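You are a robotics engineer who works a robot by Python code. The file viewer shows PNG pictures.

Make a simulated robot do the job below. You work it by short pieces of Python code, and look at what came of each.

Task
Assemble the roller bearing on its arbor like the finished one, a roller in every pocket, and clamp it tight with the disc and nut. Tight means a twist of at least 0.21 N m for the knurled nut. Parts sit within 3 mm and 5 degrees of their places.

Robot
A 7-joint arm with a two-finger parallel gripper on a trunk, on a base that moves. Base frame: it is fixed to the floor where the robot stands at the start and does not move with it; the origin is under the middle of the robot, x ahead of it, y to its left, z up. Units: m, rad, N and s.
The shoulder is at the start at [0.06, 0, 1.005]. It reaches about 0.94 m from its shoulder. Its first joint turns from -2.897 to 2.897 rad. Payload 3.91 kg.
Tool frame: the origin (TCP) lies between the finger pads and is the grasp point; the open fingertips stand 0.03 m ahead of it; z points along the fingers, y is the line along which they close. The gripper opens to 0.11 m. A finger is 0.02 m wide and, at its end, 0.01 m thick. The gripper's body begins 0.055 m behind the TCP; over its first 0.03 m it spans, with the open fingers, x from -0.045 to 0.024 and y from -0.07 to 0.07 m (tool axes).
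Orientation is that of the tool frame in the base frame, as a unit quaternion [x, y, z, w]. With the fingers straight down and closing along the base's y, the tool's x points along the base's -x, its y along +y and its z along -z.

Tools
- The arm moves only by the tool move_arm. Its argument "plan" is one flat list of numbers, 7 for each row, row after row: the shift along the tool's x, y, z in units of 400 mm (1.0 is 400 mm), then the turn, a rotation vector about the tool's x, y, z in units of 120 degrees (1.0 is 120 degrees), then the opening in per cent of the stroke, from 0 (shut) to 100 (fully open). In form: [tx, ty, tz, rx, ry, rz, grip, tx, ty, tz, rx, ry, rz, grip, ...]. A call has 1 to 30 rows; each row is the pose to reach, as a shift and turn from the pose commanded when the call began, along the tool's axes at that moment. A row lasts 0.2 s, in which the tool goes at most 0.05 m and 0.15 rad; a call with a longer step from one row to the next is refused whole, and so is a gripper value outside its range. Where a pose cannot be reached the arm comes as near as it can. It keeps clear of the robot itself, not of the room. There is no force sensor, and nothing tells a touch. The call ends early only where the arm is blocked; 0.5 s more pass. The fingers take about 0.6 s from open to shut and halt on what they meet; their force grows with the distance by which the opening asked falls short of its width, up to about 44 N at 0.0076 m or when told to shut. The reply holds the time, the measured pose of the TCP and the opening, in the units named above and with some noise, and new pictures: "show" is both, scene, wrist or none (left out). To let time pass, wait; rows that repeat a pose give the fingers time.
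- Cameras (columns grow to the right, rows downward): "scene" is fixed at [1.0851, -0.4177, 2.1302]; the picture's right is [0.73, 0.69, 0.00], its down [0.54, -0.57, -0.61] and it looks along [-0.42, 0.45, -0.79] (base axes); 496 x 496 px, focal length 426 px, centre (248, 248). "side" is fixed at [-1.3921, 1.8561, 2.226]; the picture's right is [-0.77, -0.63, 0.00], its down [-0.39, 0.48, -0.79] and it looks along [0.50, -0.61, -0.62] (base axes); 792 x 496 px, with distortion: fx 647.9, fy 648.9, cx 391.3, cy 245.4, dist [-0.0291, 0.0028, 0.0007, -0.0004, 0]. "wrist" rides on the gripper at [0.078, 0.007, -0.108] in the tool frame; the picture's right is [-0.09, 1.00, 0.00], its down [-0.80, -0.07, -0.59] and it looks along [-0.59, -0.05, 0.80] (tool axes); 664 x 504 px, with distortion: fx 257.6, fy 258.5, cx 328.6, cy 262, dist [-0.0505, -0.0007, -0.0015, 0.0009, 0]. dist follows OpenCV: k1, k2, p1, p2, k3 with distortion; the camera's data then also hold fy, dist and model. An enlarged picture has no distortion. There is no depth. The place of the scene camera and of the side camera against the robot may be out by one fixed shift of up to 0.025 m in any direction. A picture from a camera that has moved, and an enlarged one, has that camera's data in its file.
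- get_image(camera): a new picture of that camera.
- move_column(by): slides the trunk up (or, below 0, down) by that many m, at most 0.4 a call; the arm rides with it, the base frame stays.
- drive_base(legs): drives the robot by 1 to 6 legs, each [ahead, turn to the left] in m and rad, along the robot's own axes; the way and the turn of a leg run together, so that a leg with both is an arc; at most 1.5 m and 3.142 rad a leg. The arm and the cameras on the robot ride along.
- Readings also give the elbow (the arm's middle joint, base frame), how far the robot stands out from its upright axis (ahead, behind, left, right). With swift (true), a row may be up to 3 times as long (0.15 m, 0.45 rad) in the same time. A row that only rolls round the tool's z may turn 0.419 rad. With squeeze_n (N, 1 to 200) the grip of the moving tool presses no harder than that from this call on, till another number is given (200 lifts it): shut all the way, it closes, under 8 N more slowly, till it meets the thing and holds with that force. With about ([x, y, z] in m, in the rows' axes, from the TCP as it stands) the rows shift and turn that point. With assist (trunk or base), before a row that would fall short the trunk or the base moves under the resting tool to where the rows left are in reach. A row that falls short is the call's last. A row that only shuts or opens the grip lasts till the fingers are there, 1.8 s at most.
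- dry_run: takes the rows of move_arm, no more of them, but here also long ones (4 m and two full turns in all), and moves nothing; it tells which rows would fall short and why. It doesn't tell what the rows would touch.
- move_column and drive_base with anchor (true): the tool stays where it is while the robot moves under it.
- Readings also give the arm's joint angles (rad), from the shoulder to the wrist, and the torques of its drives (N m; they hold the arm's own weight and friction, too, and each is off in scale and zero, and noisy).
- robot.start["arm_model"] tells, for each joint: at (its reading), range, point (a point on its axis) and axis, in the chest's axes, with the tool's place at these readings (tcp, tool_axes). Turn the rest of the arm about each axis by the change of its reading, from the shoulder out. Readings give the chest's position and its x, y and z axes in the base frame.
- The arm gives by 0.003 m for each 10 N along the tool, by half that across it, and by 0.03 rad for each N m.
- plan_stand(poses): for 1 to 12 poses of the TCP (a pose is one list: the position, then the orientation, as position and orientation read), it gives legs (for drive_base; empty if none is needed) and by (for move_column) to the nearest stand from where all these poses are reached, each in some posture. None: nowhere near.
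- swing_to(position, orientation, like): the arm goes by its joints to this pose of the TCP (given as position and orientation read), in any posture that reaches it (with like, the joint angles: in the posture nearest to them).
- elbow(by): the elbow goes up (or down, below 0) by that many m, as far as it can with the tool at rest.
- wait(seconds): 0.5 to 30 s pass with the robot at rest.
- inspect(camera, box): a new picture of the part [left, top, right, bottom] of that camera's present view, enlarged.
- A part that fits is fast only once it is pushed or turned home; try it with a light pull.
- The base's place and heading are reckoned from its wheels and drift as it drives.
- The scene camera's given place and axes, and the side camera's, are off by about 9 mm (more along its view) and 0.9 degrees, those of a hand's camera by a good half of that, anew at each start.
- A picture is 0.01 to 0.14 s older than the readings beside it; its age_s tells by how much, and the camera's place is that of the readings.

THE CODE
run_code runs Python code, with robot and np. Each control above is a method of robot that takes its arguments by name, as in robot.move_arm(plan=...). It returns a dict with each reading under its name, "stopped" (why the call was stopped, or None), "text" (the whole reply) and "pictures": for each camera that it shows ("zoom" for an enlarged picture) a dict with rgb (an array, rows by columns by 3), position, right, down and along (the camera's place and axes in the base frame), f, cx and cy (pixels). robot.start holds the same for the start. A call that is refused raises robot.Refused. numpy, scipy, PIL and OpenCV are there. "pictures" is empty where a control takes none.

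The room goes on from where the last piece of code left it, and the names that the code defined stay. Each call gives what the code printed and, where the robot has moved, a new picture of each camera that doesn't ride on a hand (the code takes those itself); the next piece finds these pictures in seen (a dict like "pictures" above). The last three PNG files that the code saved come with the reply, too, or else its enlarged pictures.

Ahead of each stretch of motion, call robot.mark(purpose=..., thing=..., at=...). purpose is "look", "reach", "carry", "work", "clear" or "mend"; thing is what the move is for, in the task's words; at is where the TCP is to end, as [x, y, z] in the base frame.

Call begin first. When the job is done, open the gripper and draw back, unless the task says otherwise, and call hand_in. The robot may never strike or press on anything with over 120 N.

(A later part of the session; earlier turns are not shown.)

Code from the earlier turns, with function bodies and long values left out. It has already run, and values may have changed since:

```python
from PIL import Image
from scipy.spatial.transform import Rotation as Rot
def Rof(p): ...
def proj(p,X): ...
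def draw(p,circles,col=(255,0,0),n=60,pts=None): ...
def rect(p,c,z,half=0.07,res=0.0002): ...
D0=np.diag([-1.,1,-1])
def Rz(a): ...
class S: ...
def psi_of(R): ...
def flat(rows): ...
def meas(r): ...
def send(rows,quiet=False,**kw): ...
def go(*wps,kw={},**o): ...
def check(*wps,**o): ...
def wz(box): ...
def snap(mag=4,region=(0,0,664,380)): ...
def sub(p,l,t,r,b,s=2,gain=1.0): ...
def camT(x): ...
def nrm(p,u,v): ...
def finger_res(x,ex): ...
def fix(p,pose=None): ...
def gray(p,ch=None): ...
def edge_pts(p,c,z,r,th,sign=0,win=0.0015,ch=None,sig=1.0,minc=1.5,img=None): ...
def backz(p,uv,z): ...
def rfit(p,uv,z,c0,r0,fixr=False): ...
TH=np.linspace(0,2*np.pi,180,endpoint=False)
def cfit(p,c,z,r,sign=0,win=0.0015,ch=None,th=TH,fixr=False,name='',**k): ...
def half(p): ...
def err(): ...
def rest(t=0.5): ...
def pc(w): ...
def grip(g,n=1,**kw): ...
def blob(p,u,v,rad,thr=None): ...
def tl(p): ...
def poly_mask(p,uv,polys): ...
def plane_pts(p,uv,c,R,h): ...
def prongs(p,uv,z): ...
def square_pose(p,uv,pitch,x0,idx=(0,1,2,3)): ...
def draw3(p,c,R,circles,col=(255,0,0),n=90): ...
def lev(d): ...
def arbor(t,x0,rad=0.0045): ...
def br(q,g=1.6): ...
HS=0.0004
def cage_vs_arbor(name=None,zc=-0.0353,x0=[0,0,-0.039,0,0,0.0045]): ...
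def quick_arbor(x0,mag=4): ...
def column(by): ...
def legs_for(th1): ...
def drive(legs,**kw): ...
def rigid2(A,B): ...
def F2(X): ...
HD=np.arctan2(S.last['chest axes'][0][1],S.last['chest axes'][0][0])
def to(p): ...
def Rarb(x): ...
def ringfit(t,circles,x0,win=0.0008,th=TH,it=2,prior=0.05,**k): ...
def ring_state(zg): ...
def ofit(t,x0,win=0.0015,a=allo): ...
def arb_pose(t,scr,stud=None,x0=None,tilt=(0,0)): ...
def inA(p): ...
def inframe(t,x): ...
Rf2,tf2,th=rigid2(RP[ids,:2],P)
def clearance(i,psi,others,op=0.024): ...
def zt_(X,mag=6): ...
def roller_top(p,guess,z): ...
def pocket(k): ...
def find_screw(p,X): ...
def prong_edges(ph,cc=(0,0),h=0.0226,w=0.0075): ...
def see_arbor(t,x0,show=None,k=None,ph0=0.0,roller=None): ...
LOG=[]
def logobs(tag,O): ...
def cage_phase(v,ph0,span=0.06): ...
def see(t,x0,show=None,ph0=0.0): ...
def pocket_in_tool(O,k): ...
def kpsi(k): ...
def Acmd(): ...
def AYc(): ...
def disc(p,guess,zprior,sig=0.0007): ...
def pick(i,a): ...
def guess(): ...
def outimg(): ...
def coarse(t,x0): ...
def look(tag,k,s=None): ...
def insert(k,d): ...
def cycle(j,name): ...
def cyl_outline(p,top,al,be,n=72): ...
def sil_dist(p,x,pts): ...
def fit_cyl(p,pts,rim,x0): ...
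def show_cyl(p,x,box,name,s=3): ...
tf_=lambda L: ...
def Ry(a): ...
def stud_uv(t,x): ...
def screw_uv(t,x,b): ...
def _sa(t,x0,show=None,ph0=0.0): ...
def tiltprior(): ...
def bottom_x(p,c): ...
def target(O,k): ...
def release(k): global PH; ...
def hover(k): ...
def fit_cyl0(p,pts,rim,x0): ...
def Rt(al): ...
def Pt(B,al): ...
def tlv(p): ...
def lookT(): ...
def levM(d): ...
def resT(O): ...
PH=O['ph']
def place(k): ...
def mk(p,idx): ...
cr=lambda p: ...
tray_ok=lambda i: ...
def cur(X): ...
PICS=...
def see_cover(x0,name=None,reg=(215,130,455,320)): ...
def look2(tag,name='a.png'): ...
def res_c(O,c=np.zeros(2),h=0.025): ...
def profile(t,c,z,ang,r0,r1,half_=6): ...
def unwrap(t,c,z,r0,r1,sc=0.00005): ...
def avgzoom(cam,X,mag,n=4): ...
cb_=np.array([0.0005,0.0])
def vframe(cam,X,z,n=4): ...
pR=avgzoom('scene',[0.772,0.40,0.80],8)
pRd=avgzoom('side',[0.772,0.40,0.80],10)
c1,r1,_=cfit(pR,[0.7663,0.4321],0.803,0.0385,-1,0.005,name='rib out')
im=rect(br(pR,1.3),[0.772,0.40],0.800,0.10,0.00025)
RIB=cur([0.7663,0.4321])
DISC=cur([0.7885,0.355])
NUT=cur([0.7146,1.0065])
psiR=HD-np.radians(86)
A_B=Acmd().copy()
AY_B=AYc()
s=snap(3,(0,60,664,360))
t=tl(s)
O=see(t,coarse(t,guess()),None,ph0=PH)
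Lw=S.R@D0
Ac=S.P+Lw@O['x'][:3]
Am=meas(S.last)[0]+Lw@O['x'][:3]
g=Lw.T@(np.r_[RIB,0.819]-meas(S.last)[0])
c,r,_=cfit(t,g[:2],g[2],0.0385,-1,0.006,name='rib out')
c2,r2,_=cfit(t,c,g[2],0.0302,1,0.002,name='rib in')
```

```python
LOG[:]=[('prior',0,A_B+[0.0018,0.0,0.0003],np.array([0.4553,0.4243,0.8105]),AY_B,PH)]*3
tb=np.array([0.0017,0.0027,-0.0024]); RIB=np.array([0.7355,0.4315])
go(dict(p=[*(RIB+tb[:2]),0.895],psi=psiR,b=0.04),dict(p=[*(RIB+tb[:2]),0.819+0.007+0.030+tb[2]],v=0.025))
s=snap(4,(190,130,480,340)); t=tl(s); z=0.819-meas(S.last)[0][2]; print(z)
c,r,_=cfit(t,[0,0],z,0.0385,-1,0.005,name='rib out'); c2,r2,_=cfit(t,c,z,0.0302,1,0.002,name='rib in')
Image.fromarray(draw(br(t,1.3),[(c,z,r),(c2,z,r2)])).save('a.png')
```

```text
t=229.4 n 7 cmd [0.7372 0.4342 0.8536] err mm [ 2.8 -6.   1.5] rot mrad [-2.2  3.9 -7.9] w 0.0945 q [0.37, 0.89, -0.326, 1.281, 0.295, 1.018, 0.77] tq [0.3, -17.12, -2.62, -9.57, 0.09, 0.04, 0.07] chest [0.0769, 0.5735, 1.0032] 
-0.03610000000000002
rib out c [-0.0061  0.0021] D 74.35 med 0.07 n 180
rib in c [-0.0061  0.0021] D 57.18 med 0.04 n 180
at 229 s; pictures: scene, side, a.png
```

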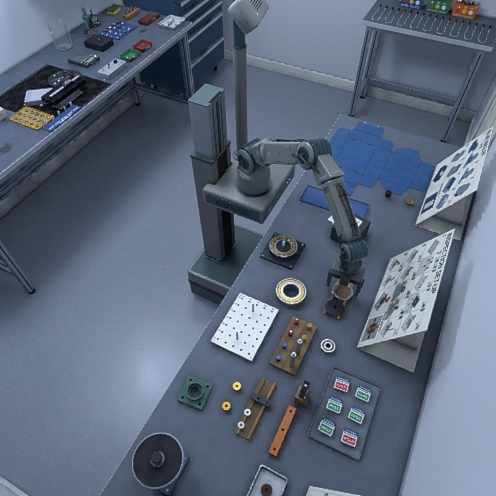

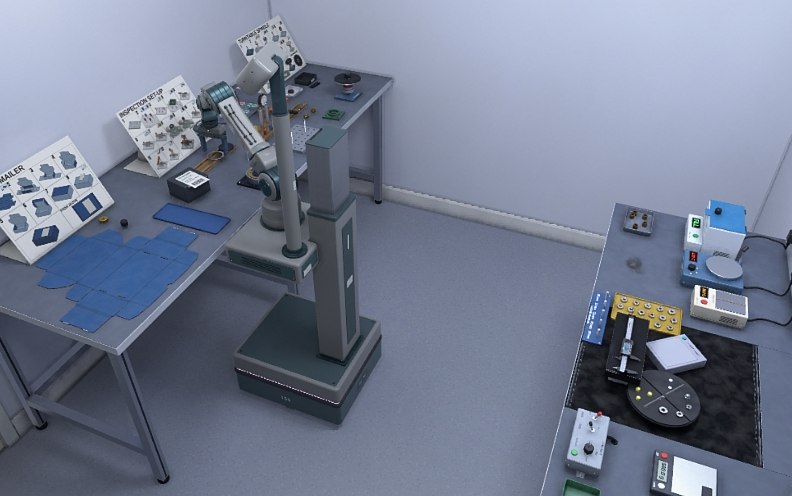

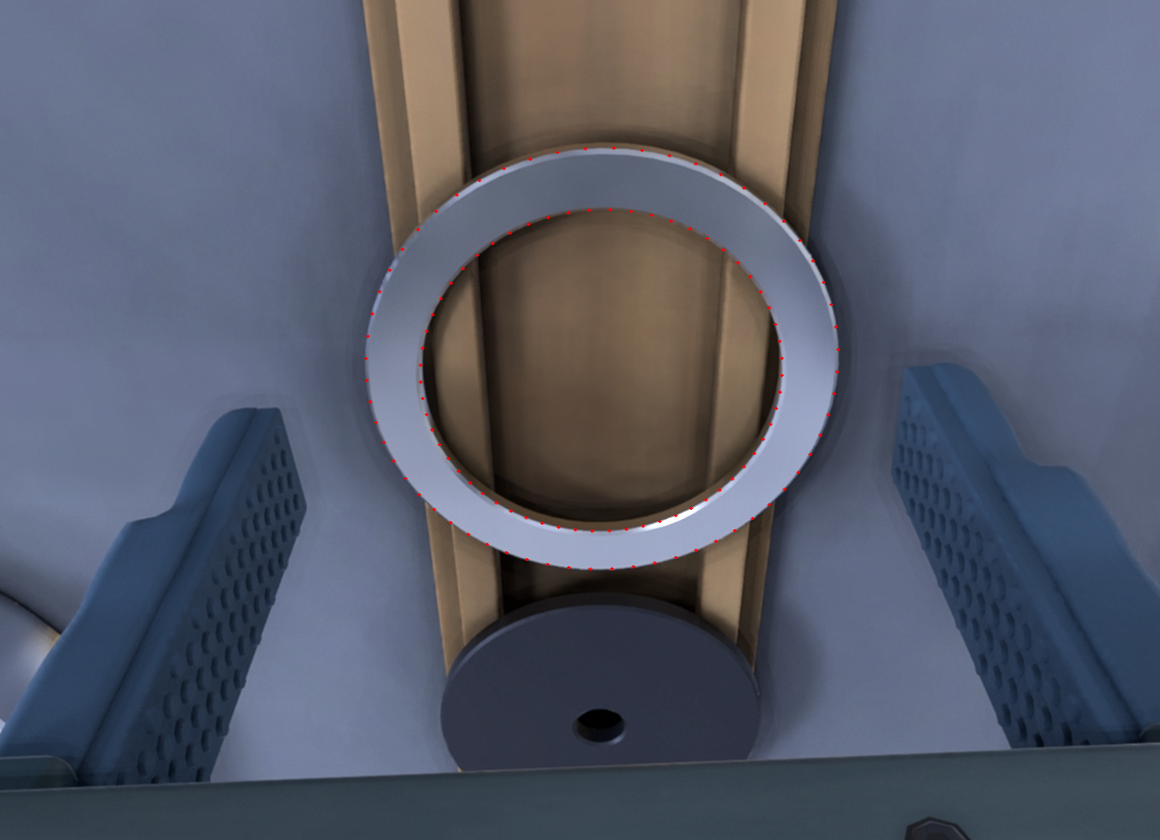

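```python
s=snap(6,(255,150,425,330)); t=tl(s); z=-0.0422
c,r,_=cfit(t,[-0.0027,0.002],z,0.0387,-1,0.002,name='rib out'); c2,r2,_=cfit(t,c,z,0.0298,1,0.001,name='rib in')
p3=fix(PICS['s3']); p0=fix(PICS['s0'])
ims=[unwrap(t,c+[0.0003,0],z,0.026,0.041)]
for p in (p0,):
    X=cur([0.6321,0.2945]); cs,rs,_=cfit(p,X,0.826,0.047,-1,0.008,ch='brass',name='sample cover'); cs2,rs2,_=cfit(p,cs,0.826,0.0395,1,0.001,ch='brass',name='sample cover in')
    az=np.arctan2(*(cs-np.array(p['position'][:2]))[::-1]); R=Rz(az); v=dict(p); v['position']=R.T@(np.array(p['position'])-[*cs,0.826]); v['right'],v['down'],v['along']=Rof(p)@R
    ims.append(unwrap(v,[0,0],0,0.026,0.056))
Image.fromarray(np.vstack(ims)).save('a.png')
# scene camera: same ring sizes at known range
for nm,X,zz in (('loose',[0.7653,0.4268],0.797),):
    pass
print(backz(pR,proj(pR,np.r_[c1,0.803]),0.797), backz(pRd,np.array([[681,571]])/2-0.25,0.797))
```

```text
rib out c [-0.0028  0.002 ] D 77.47 med 0.05 n 180
rib in c [-0.0027  0.002 ] D 59.59 med 0.00 n 180
sample cover c [0.6124 0.2836] D 96.61 med 0.08 n 143
sample cover in c [0.6135 0.2825] D 78.75 med 0.09 n 180
[[0.7639 0.4306 0.797 ]] [[0.7704 0.4329 0.797 ]]
at 229 s; pictures: a.png
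```

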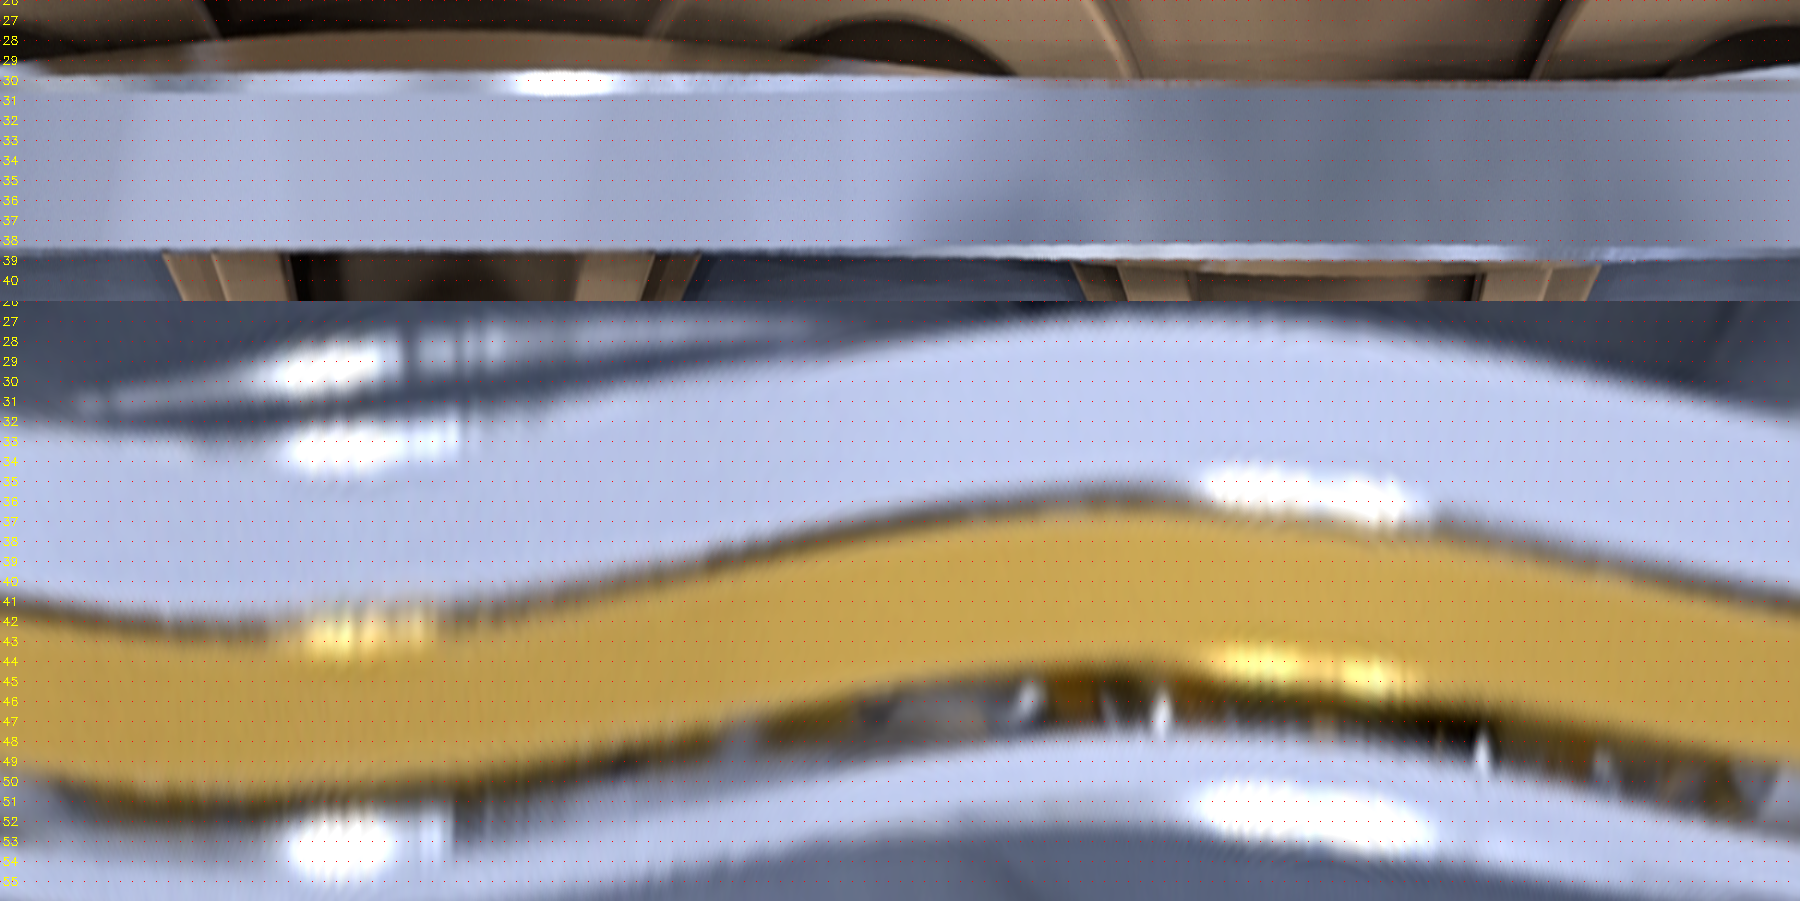

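```python
RBr=(r,r2)
def see_ring(x0,rr,name=None,reg=(235,140,440,330),ch=None,tag='ring',sg=(-1,1),th=TH):
    s=snap(5,reg); t=tl(s); c,r,_=cfit(t,x0[:2],x0[2],rr[0],sg[0],0.003,ch=ch,name=None,th=th)
    H=t['position'][2]-x0[2]; k=rr[0]/r; x=np.r_[t['position'][:2]+(c-t['position'][:2])*k,t['position'][2]-H*k,0,0]
    x,e=ringfit(t,[(0,a,b,None) for a,b in zip(rr,sg)],x,ch=ch,th=th); print(' ',tag,np.round(x*1e3,2),'med %.2f'%e); S.t=t
    if name: Image.fromarray(draw3(br(t,1.3),x[:3],Rot.from_rotvec([x[3],x[4],0]).as_matrix(),[(0,a) for a in rr],n=48)).save(name)
    return x
P0=S.P.copy(); d=lev([-0.0024,0.0020,0])
send([(P0+d*0.85+[0,0,-0.009],S.R,S.g),(P0+d+[0,0,-0.0149],S.R,S.g)])
xr=see_ring([0,0,-0.0274],RBr,'a.png')
```

```text
t=230.1 n 2 cmd [0.7382 0.4372 0.8387] err mm [ 1.  -5.1  3.6] rot mrad [-3.3  2.3 -7.9] w 0.0945 q [0.367, 0.908, -0.321, 1.295, 0.3, 0.988, 0.77] tq [0.27, -17.09, -2.82, -9.31, 0.12, 0.02, 0.1] chest [0.0769, 0.5735, 1.0032] 
  ring [  0.45   1.18 -27.07   2.56  -3.46] med 0.05
at 230 s; pictures: scene, side, a.png
```

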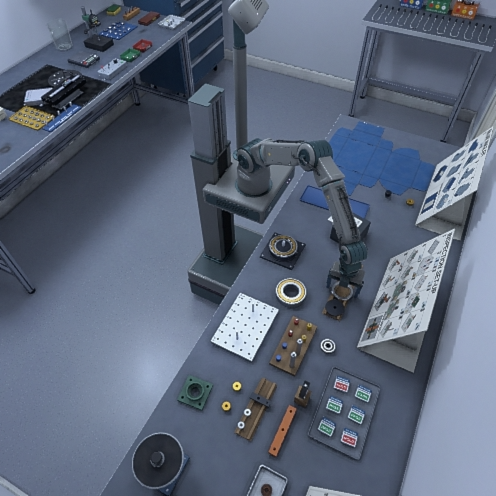

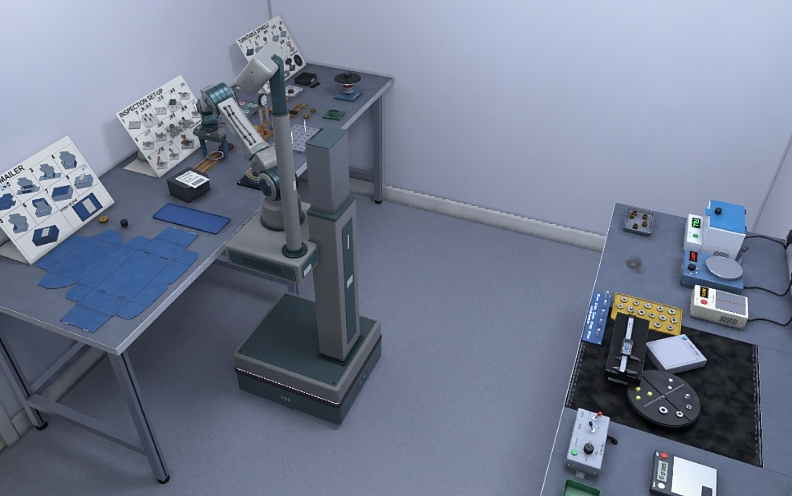

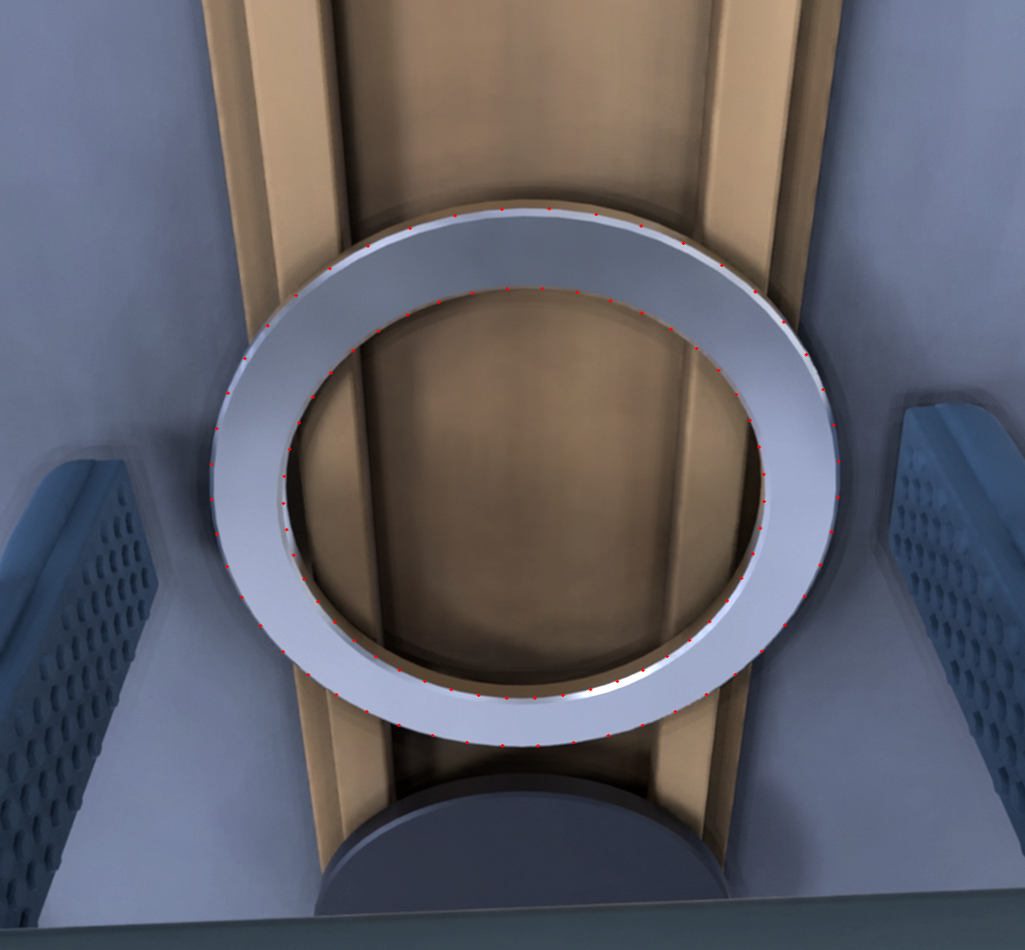

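```python
RIBm=meas(S.last)[0]+S.R@D0@xr[:3]; RIBc=S.P+S.R@D0@xr[:3]; print(RIBm,RIBc)
grip(0,squeeze_n=15)
xr=see_ring([xr[0],0,xr[2]],RBr,'a.png')
za=zt_([0,0.039,-0.028]); zb=zt_([0,-0.039,-0.028])
Image.fromarray(np.hstack([br(zb,1.6)['rgb'],br(za,1.6)['rgb']])).resize((1992,756),Image.LANCZOS).save('b.png')
```

```text
[0.7405 0.4321 0.8152] [0.7395 0.4372 0.8116]
t=231.7 n 1 cmd [0.7382 0.4372 0.8387] err mm [ 0.8 -5.5  3.3] rot mrad [-1.6  1.1 -7.9] w 0.0769 q [0.368, 0.908, -0.321, 1.295, 0.3, 0.986, 0.768] tq [0.55, -16.45, -2.65, -9.79, 0.05, 0.23, 0.11] chest [0.0768, 0.5735, 1.0032] 
  ring [  0.18  -0.01 -26.87   2.43  -3.72] med 0.05
at 232 s; pictures: scene, side, a.png, b.png
```

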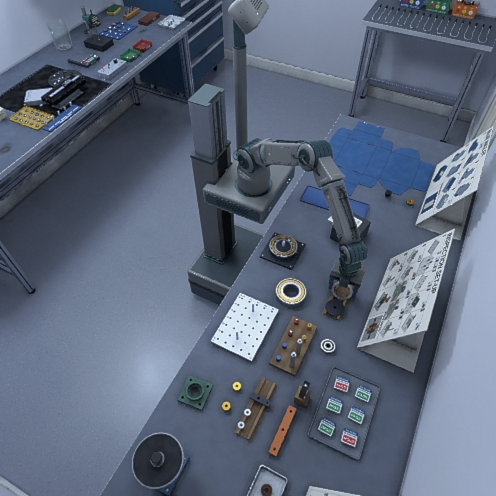

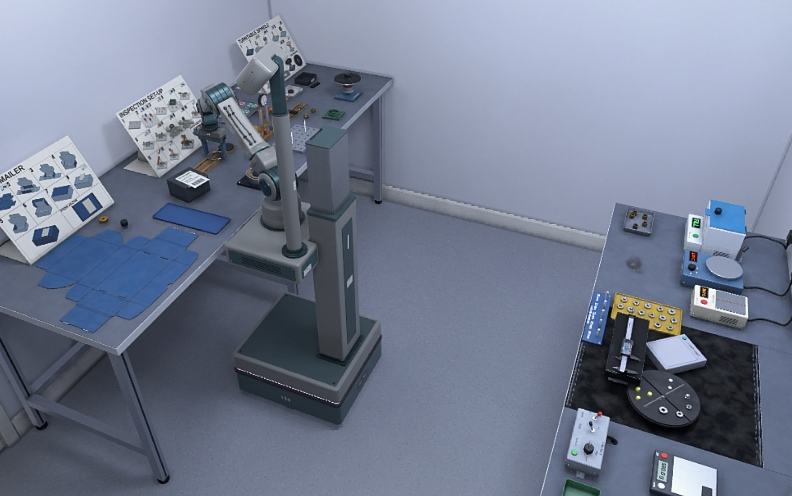

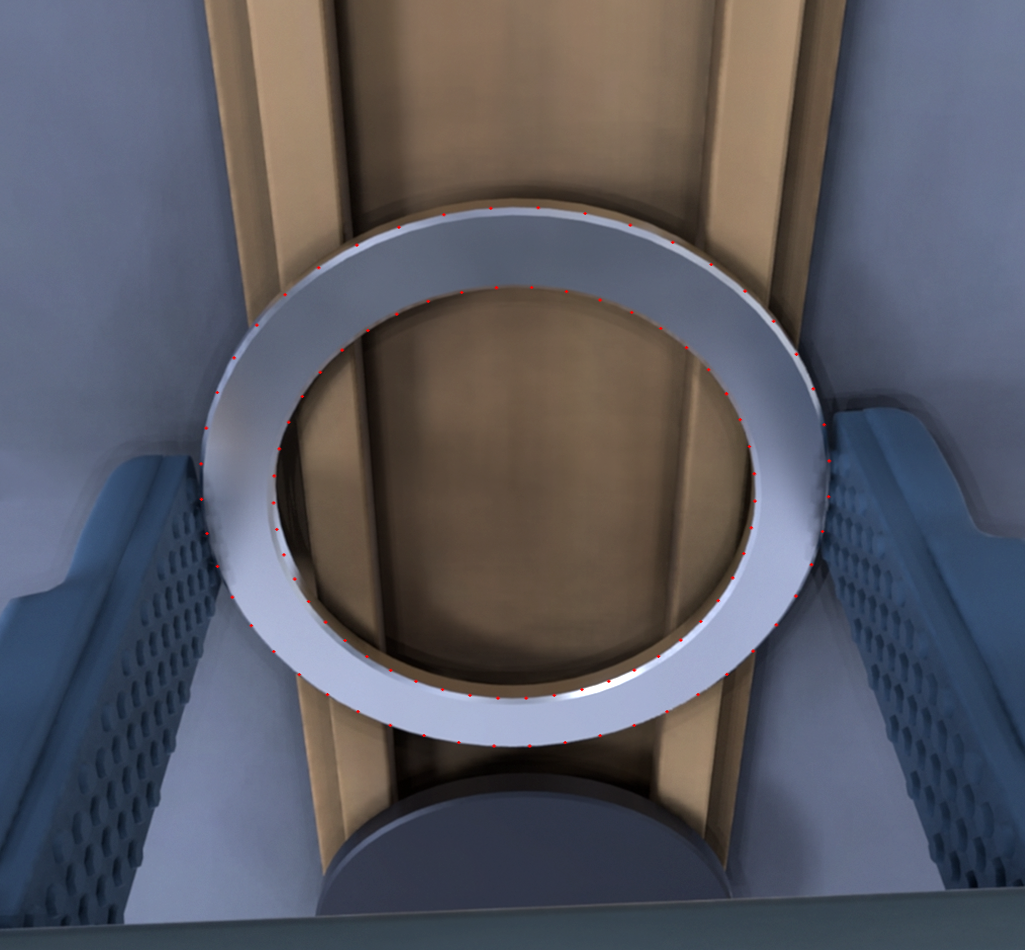

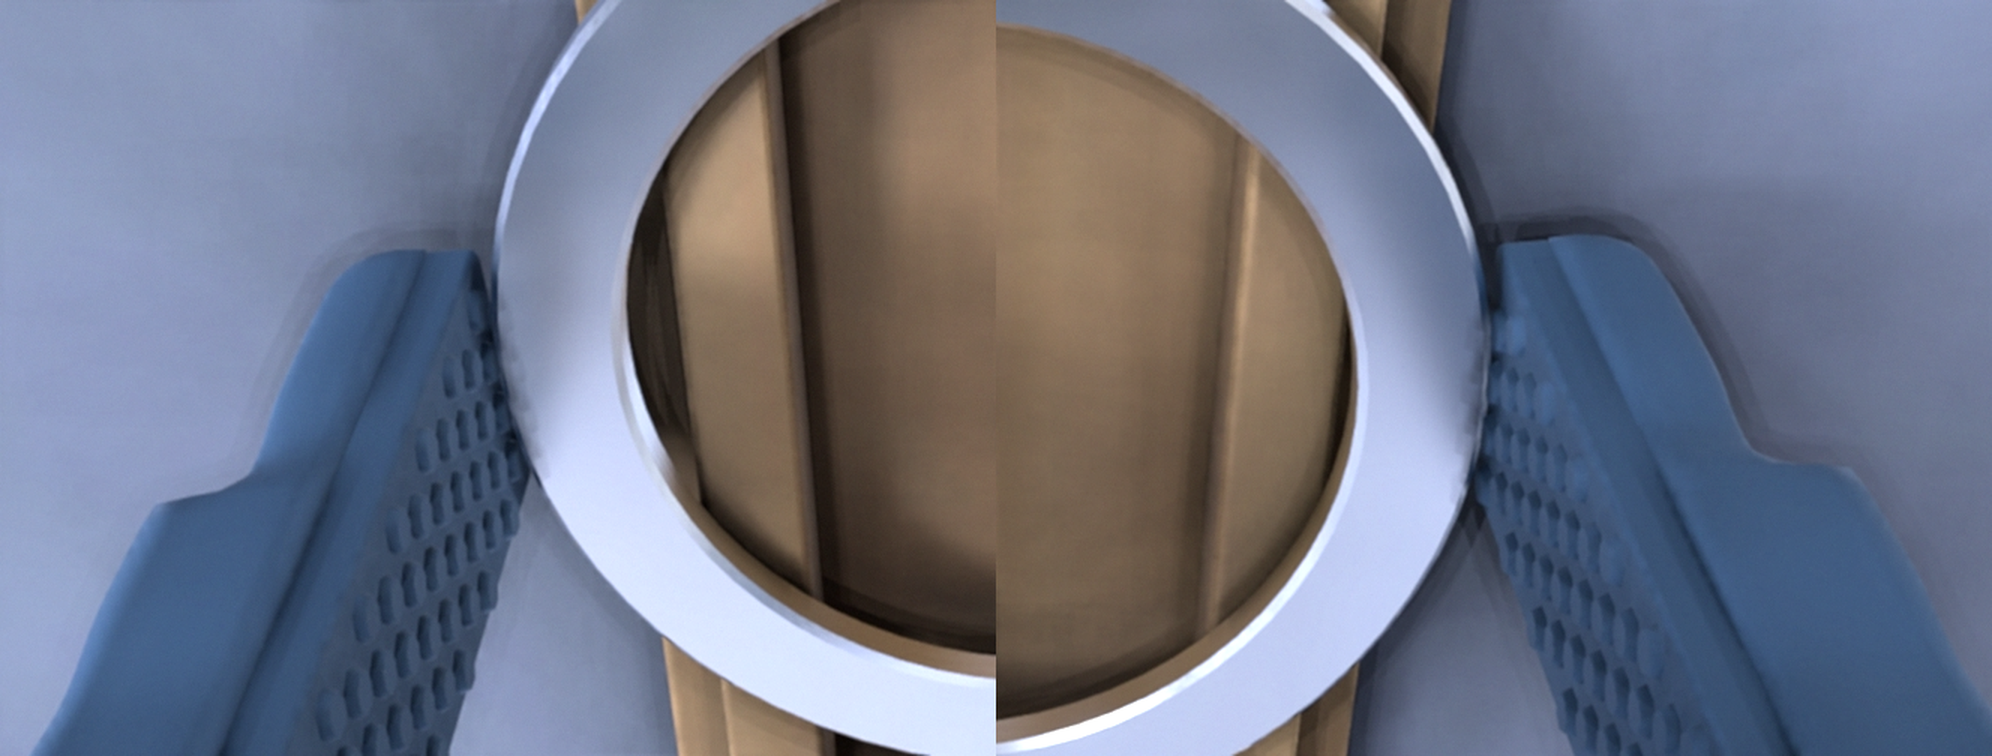

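```python
A=Acmd(); robot.mark(purpose='carry',thing='rib ring',at=[float(A[0]),float(A[1]),0.868])
go(dict(p=S.P+[0,0,0.025],v=0.02))
xr=see_ring(xr,RBr,'a.png')
# disc, seen past the ring
s=snap(5,(270,230,400,320)); t=tl(s); g=(S.R@D0).T@(RIBc+[0.0222,-0.0775,0.001]-S.P); print(g)
Image.fromarray(draw(br(t,1.6),[(g[:2],g[2],0.034),(g[:2],g[2],0.0055)])).save('b.png')
```

```text
t=232.5 n 2 cmd [0.7382 0.4372 0.8637] err mm [-2.  -6.2  1.7] rot mrad [-1.6  1.1 -7.9] w 0.0769 q [0.365, 0.867, -0.33, 1.295, 0.291, 1.025, 0.771] tq [0.58, -16.28, -2.71, -10.36, 0.11, 0.24, 0.09] chest [0.0767, 0.5735, 1.0032] 
  ring [  0.07  -0.03 -26.7    2.24  -2.24] med 0.05
[ 0.0808 -0.0057 -0.0511]
at 233 s; pictures: scene, side, a.png, b.png
```

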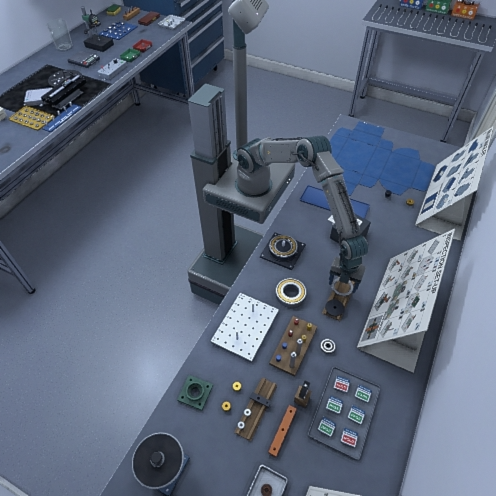

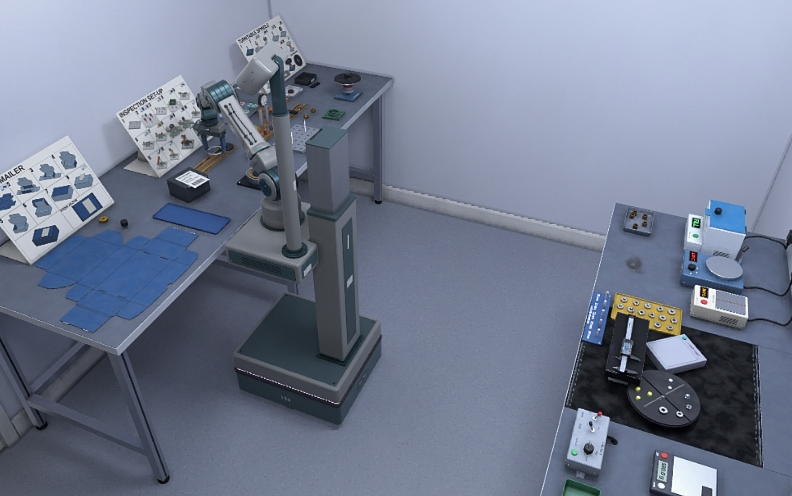

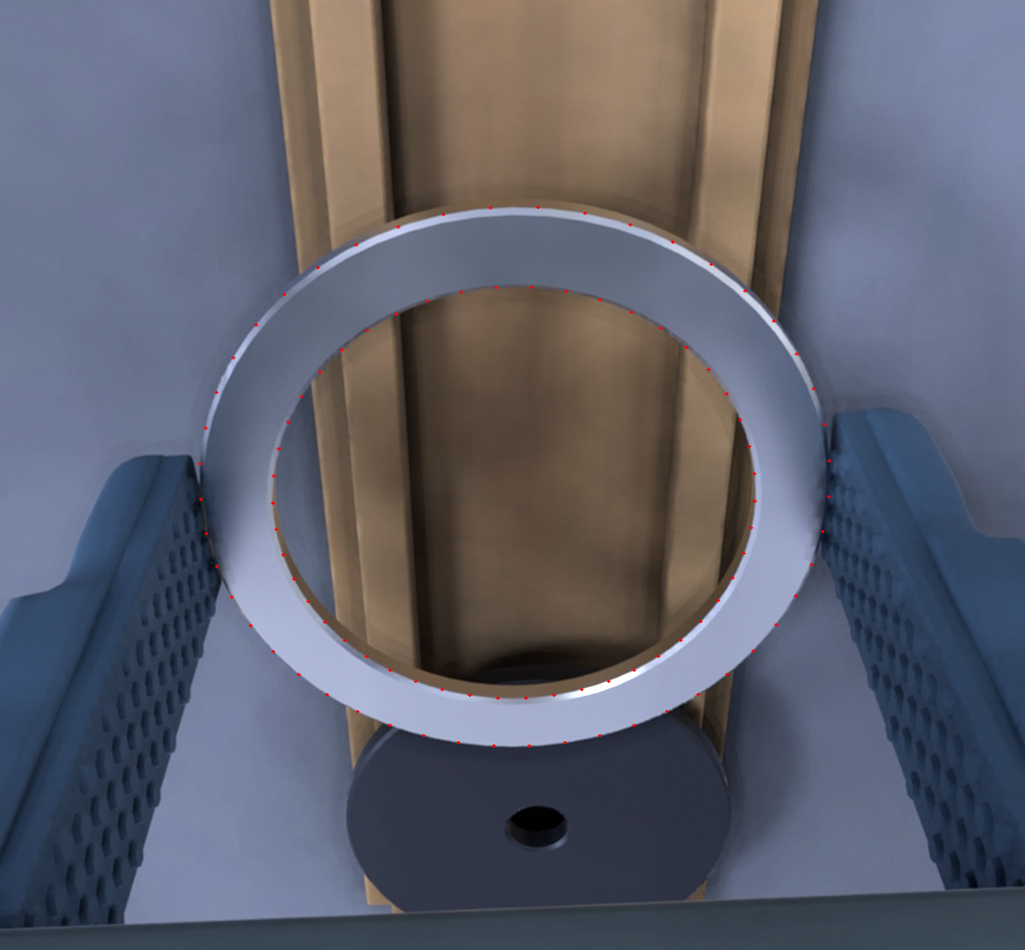

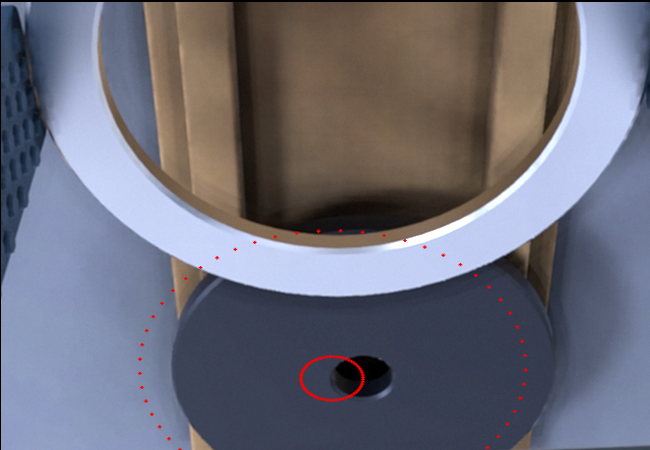

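```python
dl=backz(t,np.array([[361.5,377.5]]),-0.0505)[0]; DISCm=meas(S.last)[0]+S.R@D0@dl; print(dl,DISCm)
A=Acmd(); u=(A[:2]-S.P[:2]); u/=np.linalg.norm(u)
go(dict(p=[*(S.P[:2]+0.09*u),0.908],b=0.04),dict(p=[*A[:2],0.908],b=0.016),dict(p=[*A[:2],A[2]-HS+0.0345+0.030],v=0.02))
O=look2('rib'); r_,n,tips=res_c(O,cb_)
```

```text
[ 0.0803 -0.0004 -0.0505] [0.7645 0.3558 0.8149]
t=235.1 n 11 cmd [0.4567 0.4268 0.8715] err mm [-3.6 -3.   2.9] rot mrad [-1.1 -1.6 -9.6] w 0.0769 q [0.407, 0.312, -0.414, 2.295, 0.229, 0.569, 0.511] tq [0.49, -8.9, -1.22, -7.15, 0.07, 0.17, 0.05] chest [0.0768, 0.5734, 1.0032] 
   screws [1, 2] res 0.00 [  -1.4    0.9  -64.2    2.     4.  1514.7] stud [-0.01  0.35] inner [-0.34 -0.01] 70.8 ph 0.50
   arbor by cmd [457.0203 428.4972 807.3304] by meas [453.4188 425.4477 810.1906]
  residual [-1.83  0.84] noise [-1.07  0.66] tips 34.6
at 235 s; pictures: scene, side, a.png
```

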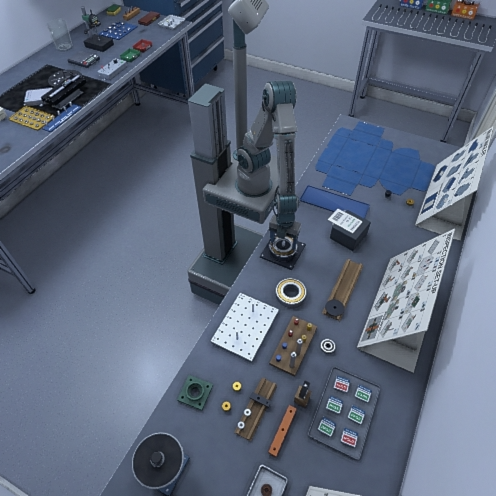

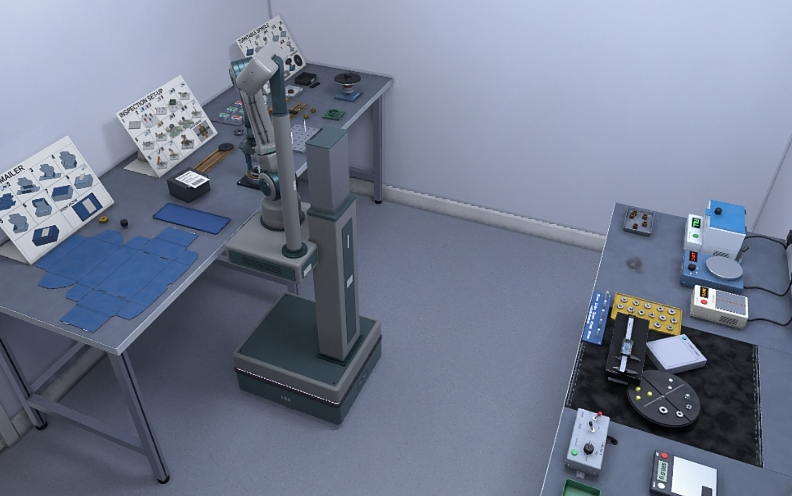

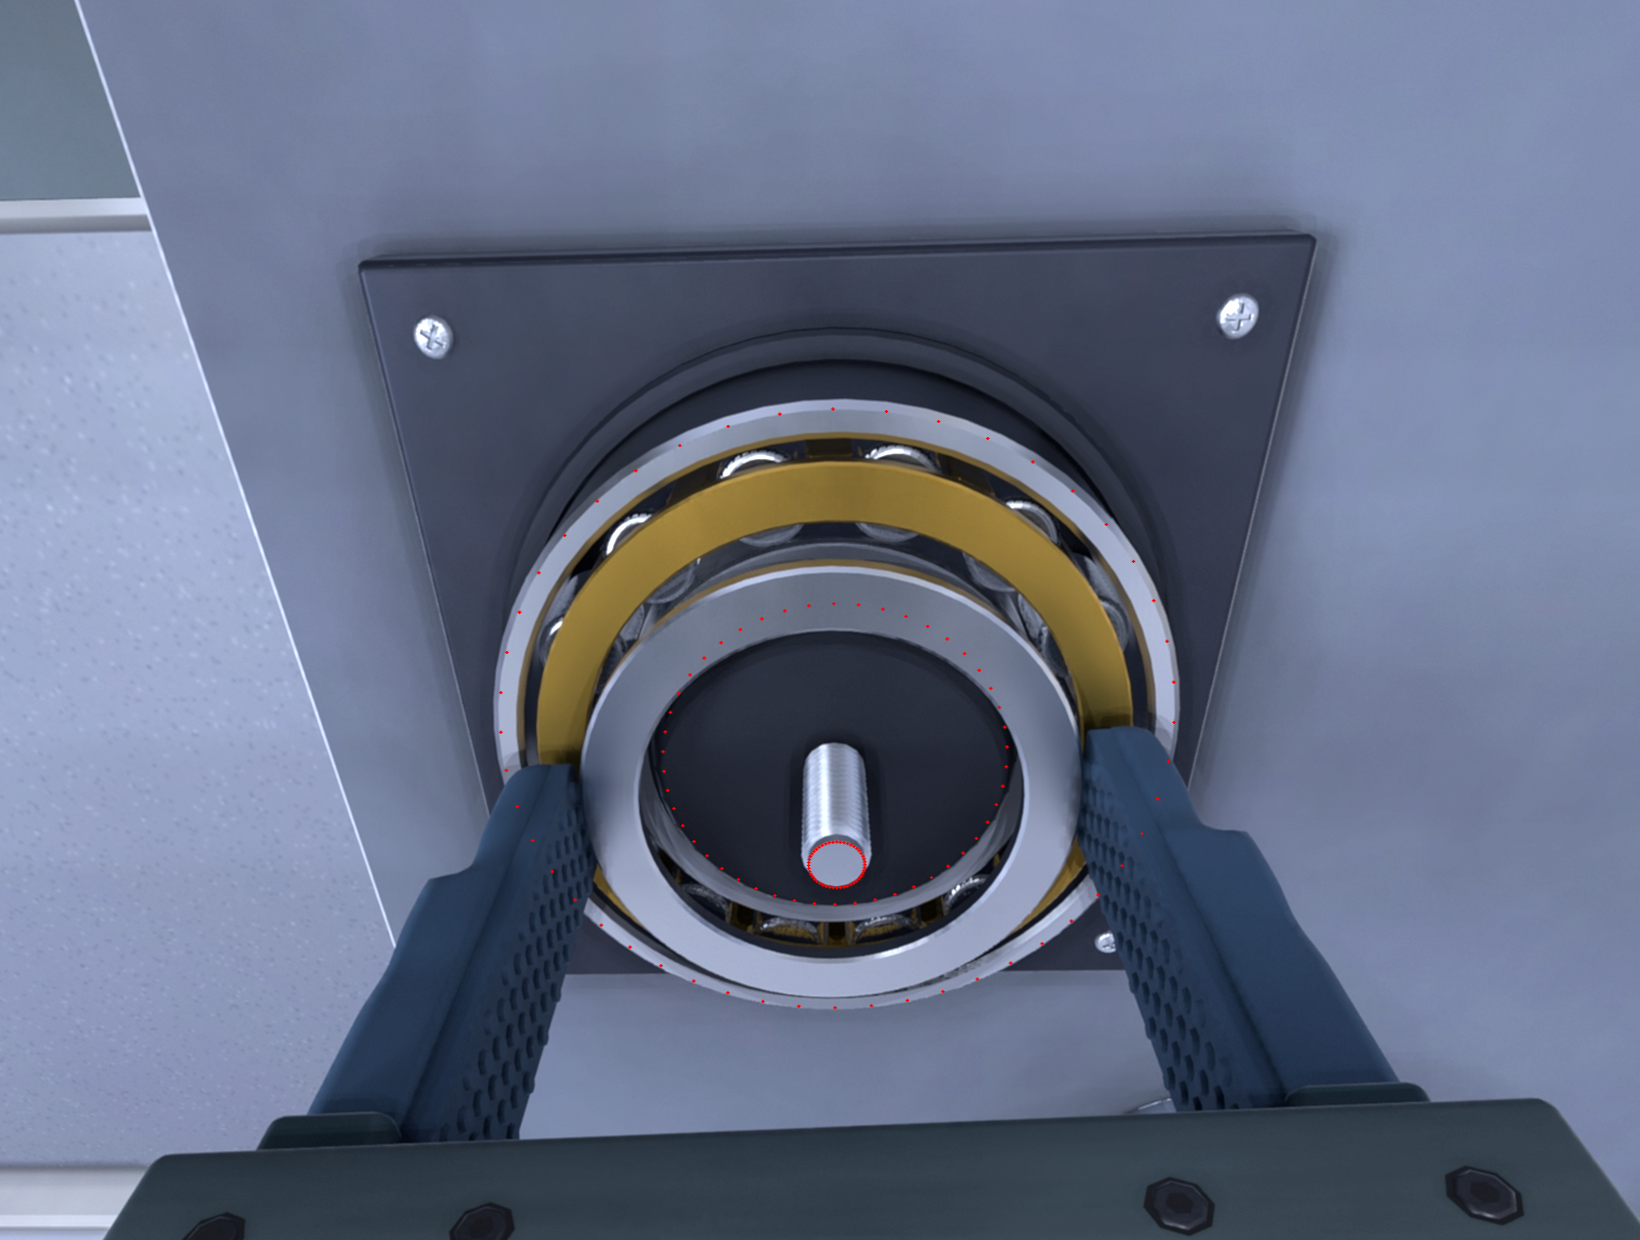

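```python
s=snap(6,(235,130,445,310)); t=tl(s)
zc_=O['x'][2]+0.0284
Image.fromarray(np.vstack([unwrap(t,[0.0005,0],-0.0271,0.027,0.041),unwrap(t,[-0.0021,0.0006],zc_,0.037,0.056)])).save('a.png')
print(see_ring(xr,RBr))
near_=np.radians(np.arange(100,261,2.))
c,r,_=cfit(t,[-0.0021,0.0006],zc_,0.0473,-1,0.001,ch='brass',th=near_,name='cover out'); c,r,_=cfit(t,[-0.0021,0.0006],zc_,0.0393,1,0.001,ch='brass',th=near_,name='cover in')
```

```text
ring [  0.07  -0.03 -26.65   1.62   0.46] med 0.04
[ 0.0001 -0.     -0.0266  0.0016  0.0005]
cover out c [-0.0022  0.0005] D 94.58 med 0.00 n 81
cover in c [-0.0024  0.0005] D 78.56 med 0.01 n 81
at 235 s; pictures: a.png
```

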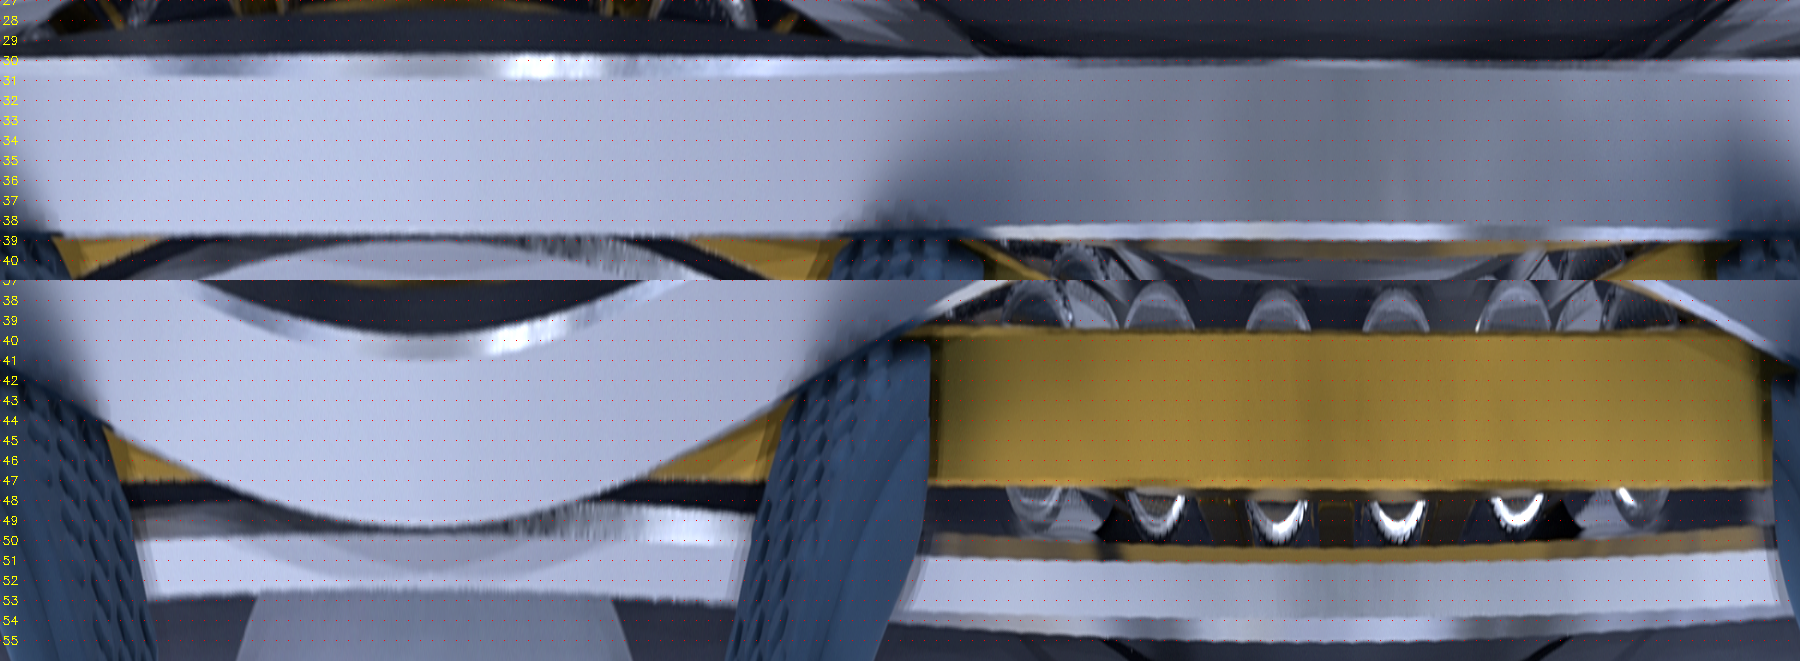

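```python
cbR=np.array([0.00134,0.00016])
r_,n,tips=res_c(O,cbR); d=r_-0.15*n
send([(S.P+lev([d[0],d[1],0.0310-tips]),S.R,S.g)])
O=look2('rib'); r_,n,tips=res_c(O,cbR)
```

```text
residual [-2.67  0.68] noise [-1.07  0.66] tips 34.6
t=235.7 n 1 cmd [0.4563 0.4294 0.8679] err mm [-1.9 -3.2  3.4] rot mrad [-1.1 -1.6 -9.6] w 0.0769 q [0.4, 0.318, -0.41, 2.302, 0.234, 0.559, 0.517] tq [0.37, -8.7, -1.55, -6.91, 0.01, 0.24, 0.09] chest [0.0768, 0.5735, 1.0032] 
   screws [1, 2] res 0.00 [   2.    -0.7  -61.3    2.     4.  1514.2] stud [0.01 0.4 ] inner [-0.4   0.68] 71.7 ph 1.92
   arbor by cmd [456.3905 427.2566 806.6579] by meas [454.4448 424.0614 810.0275]
  residual [ 0.77 -0.93] noise [-0.11 -0.29] tips 31.7
at 236 s; pictures: scene, side, a.png
```

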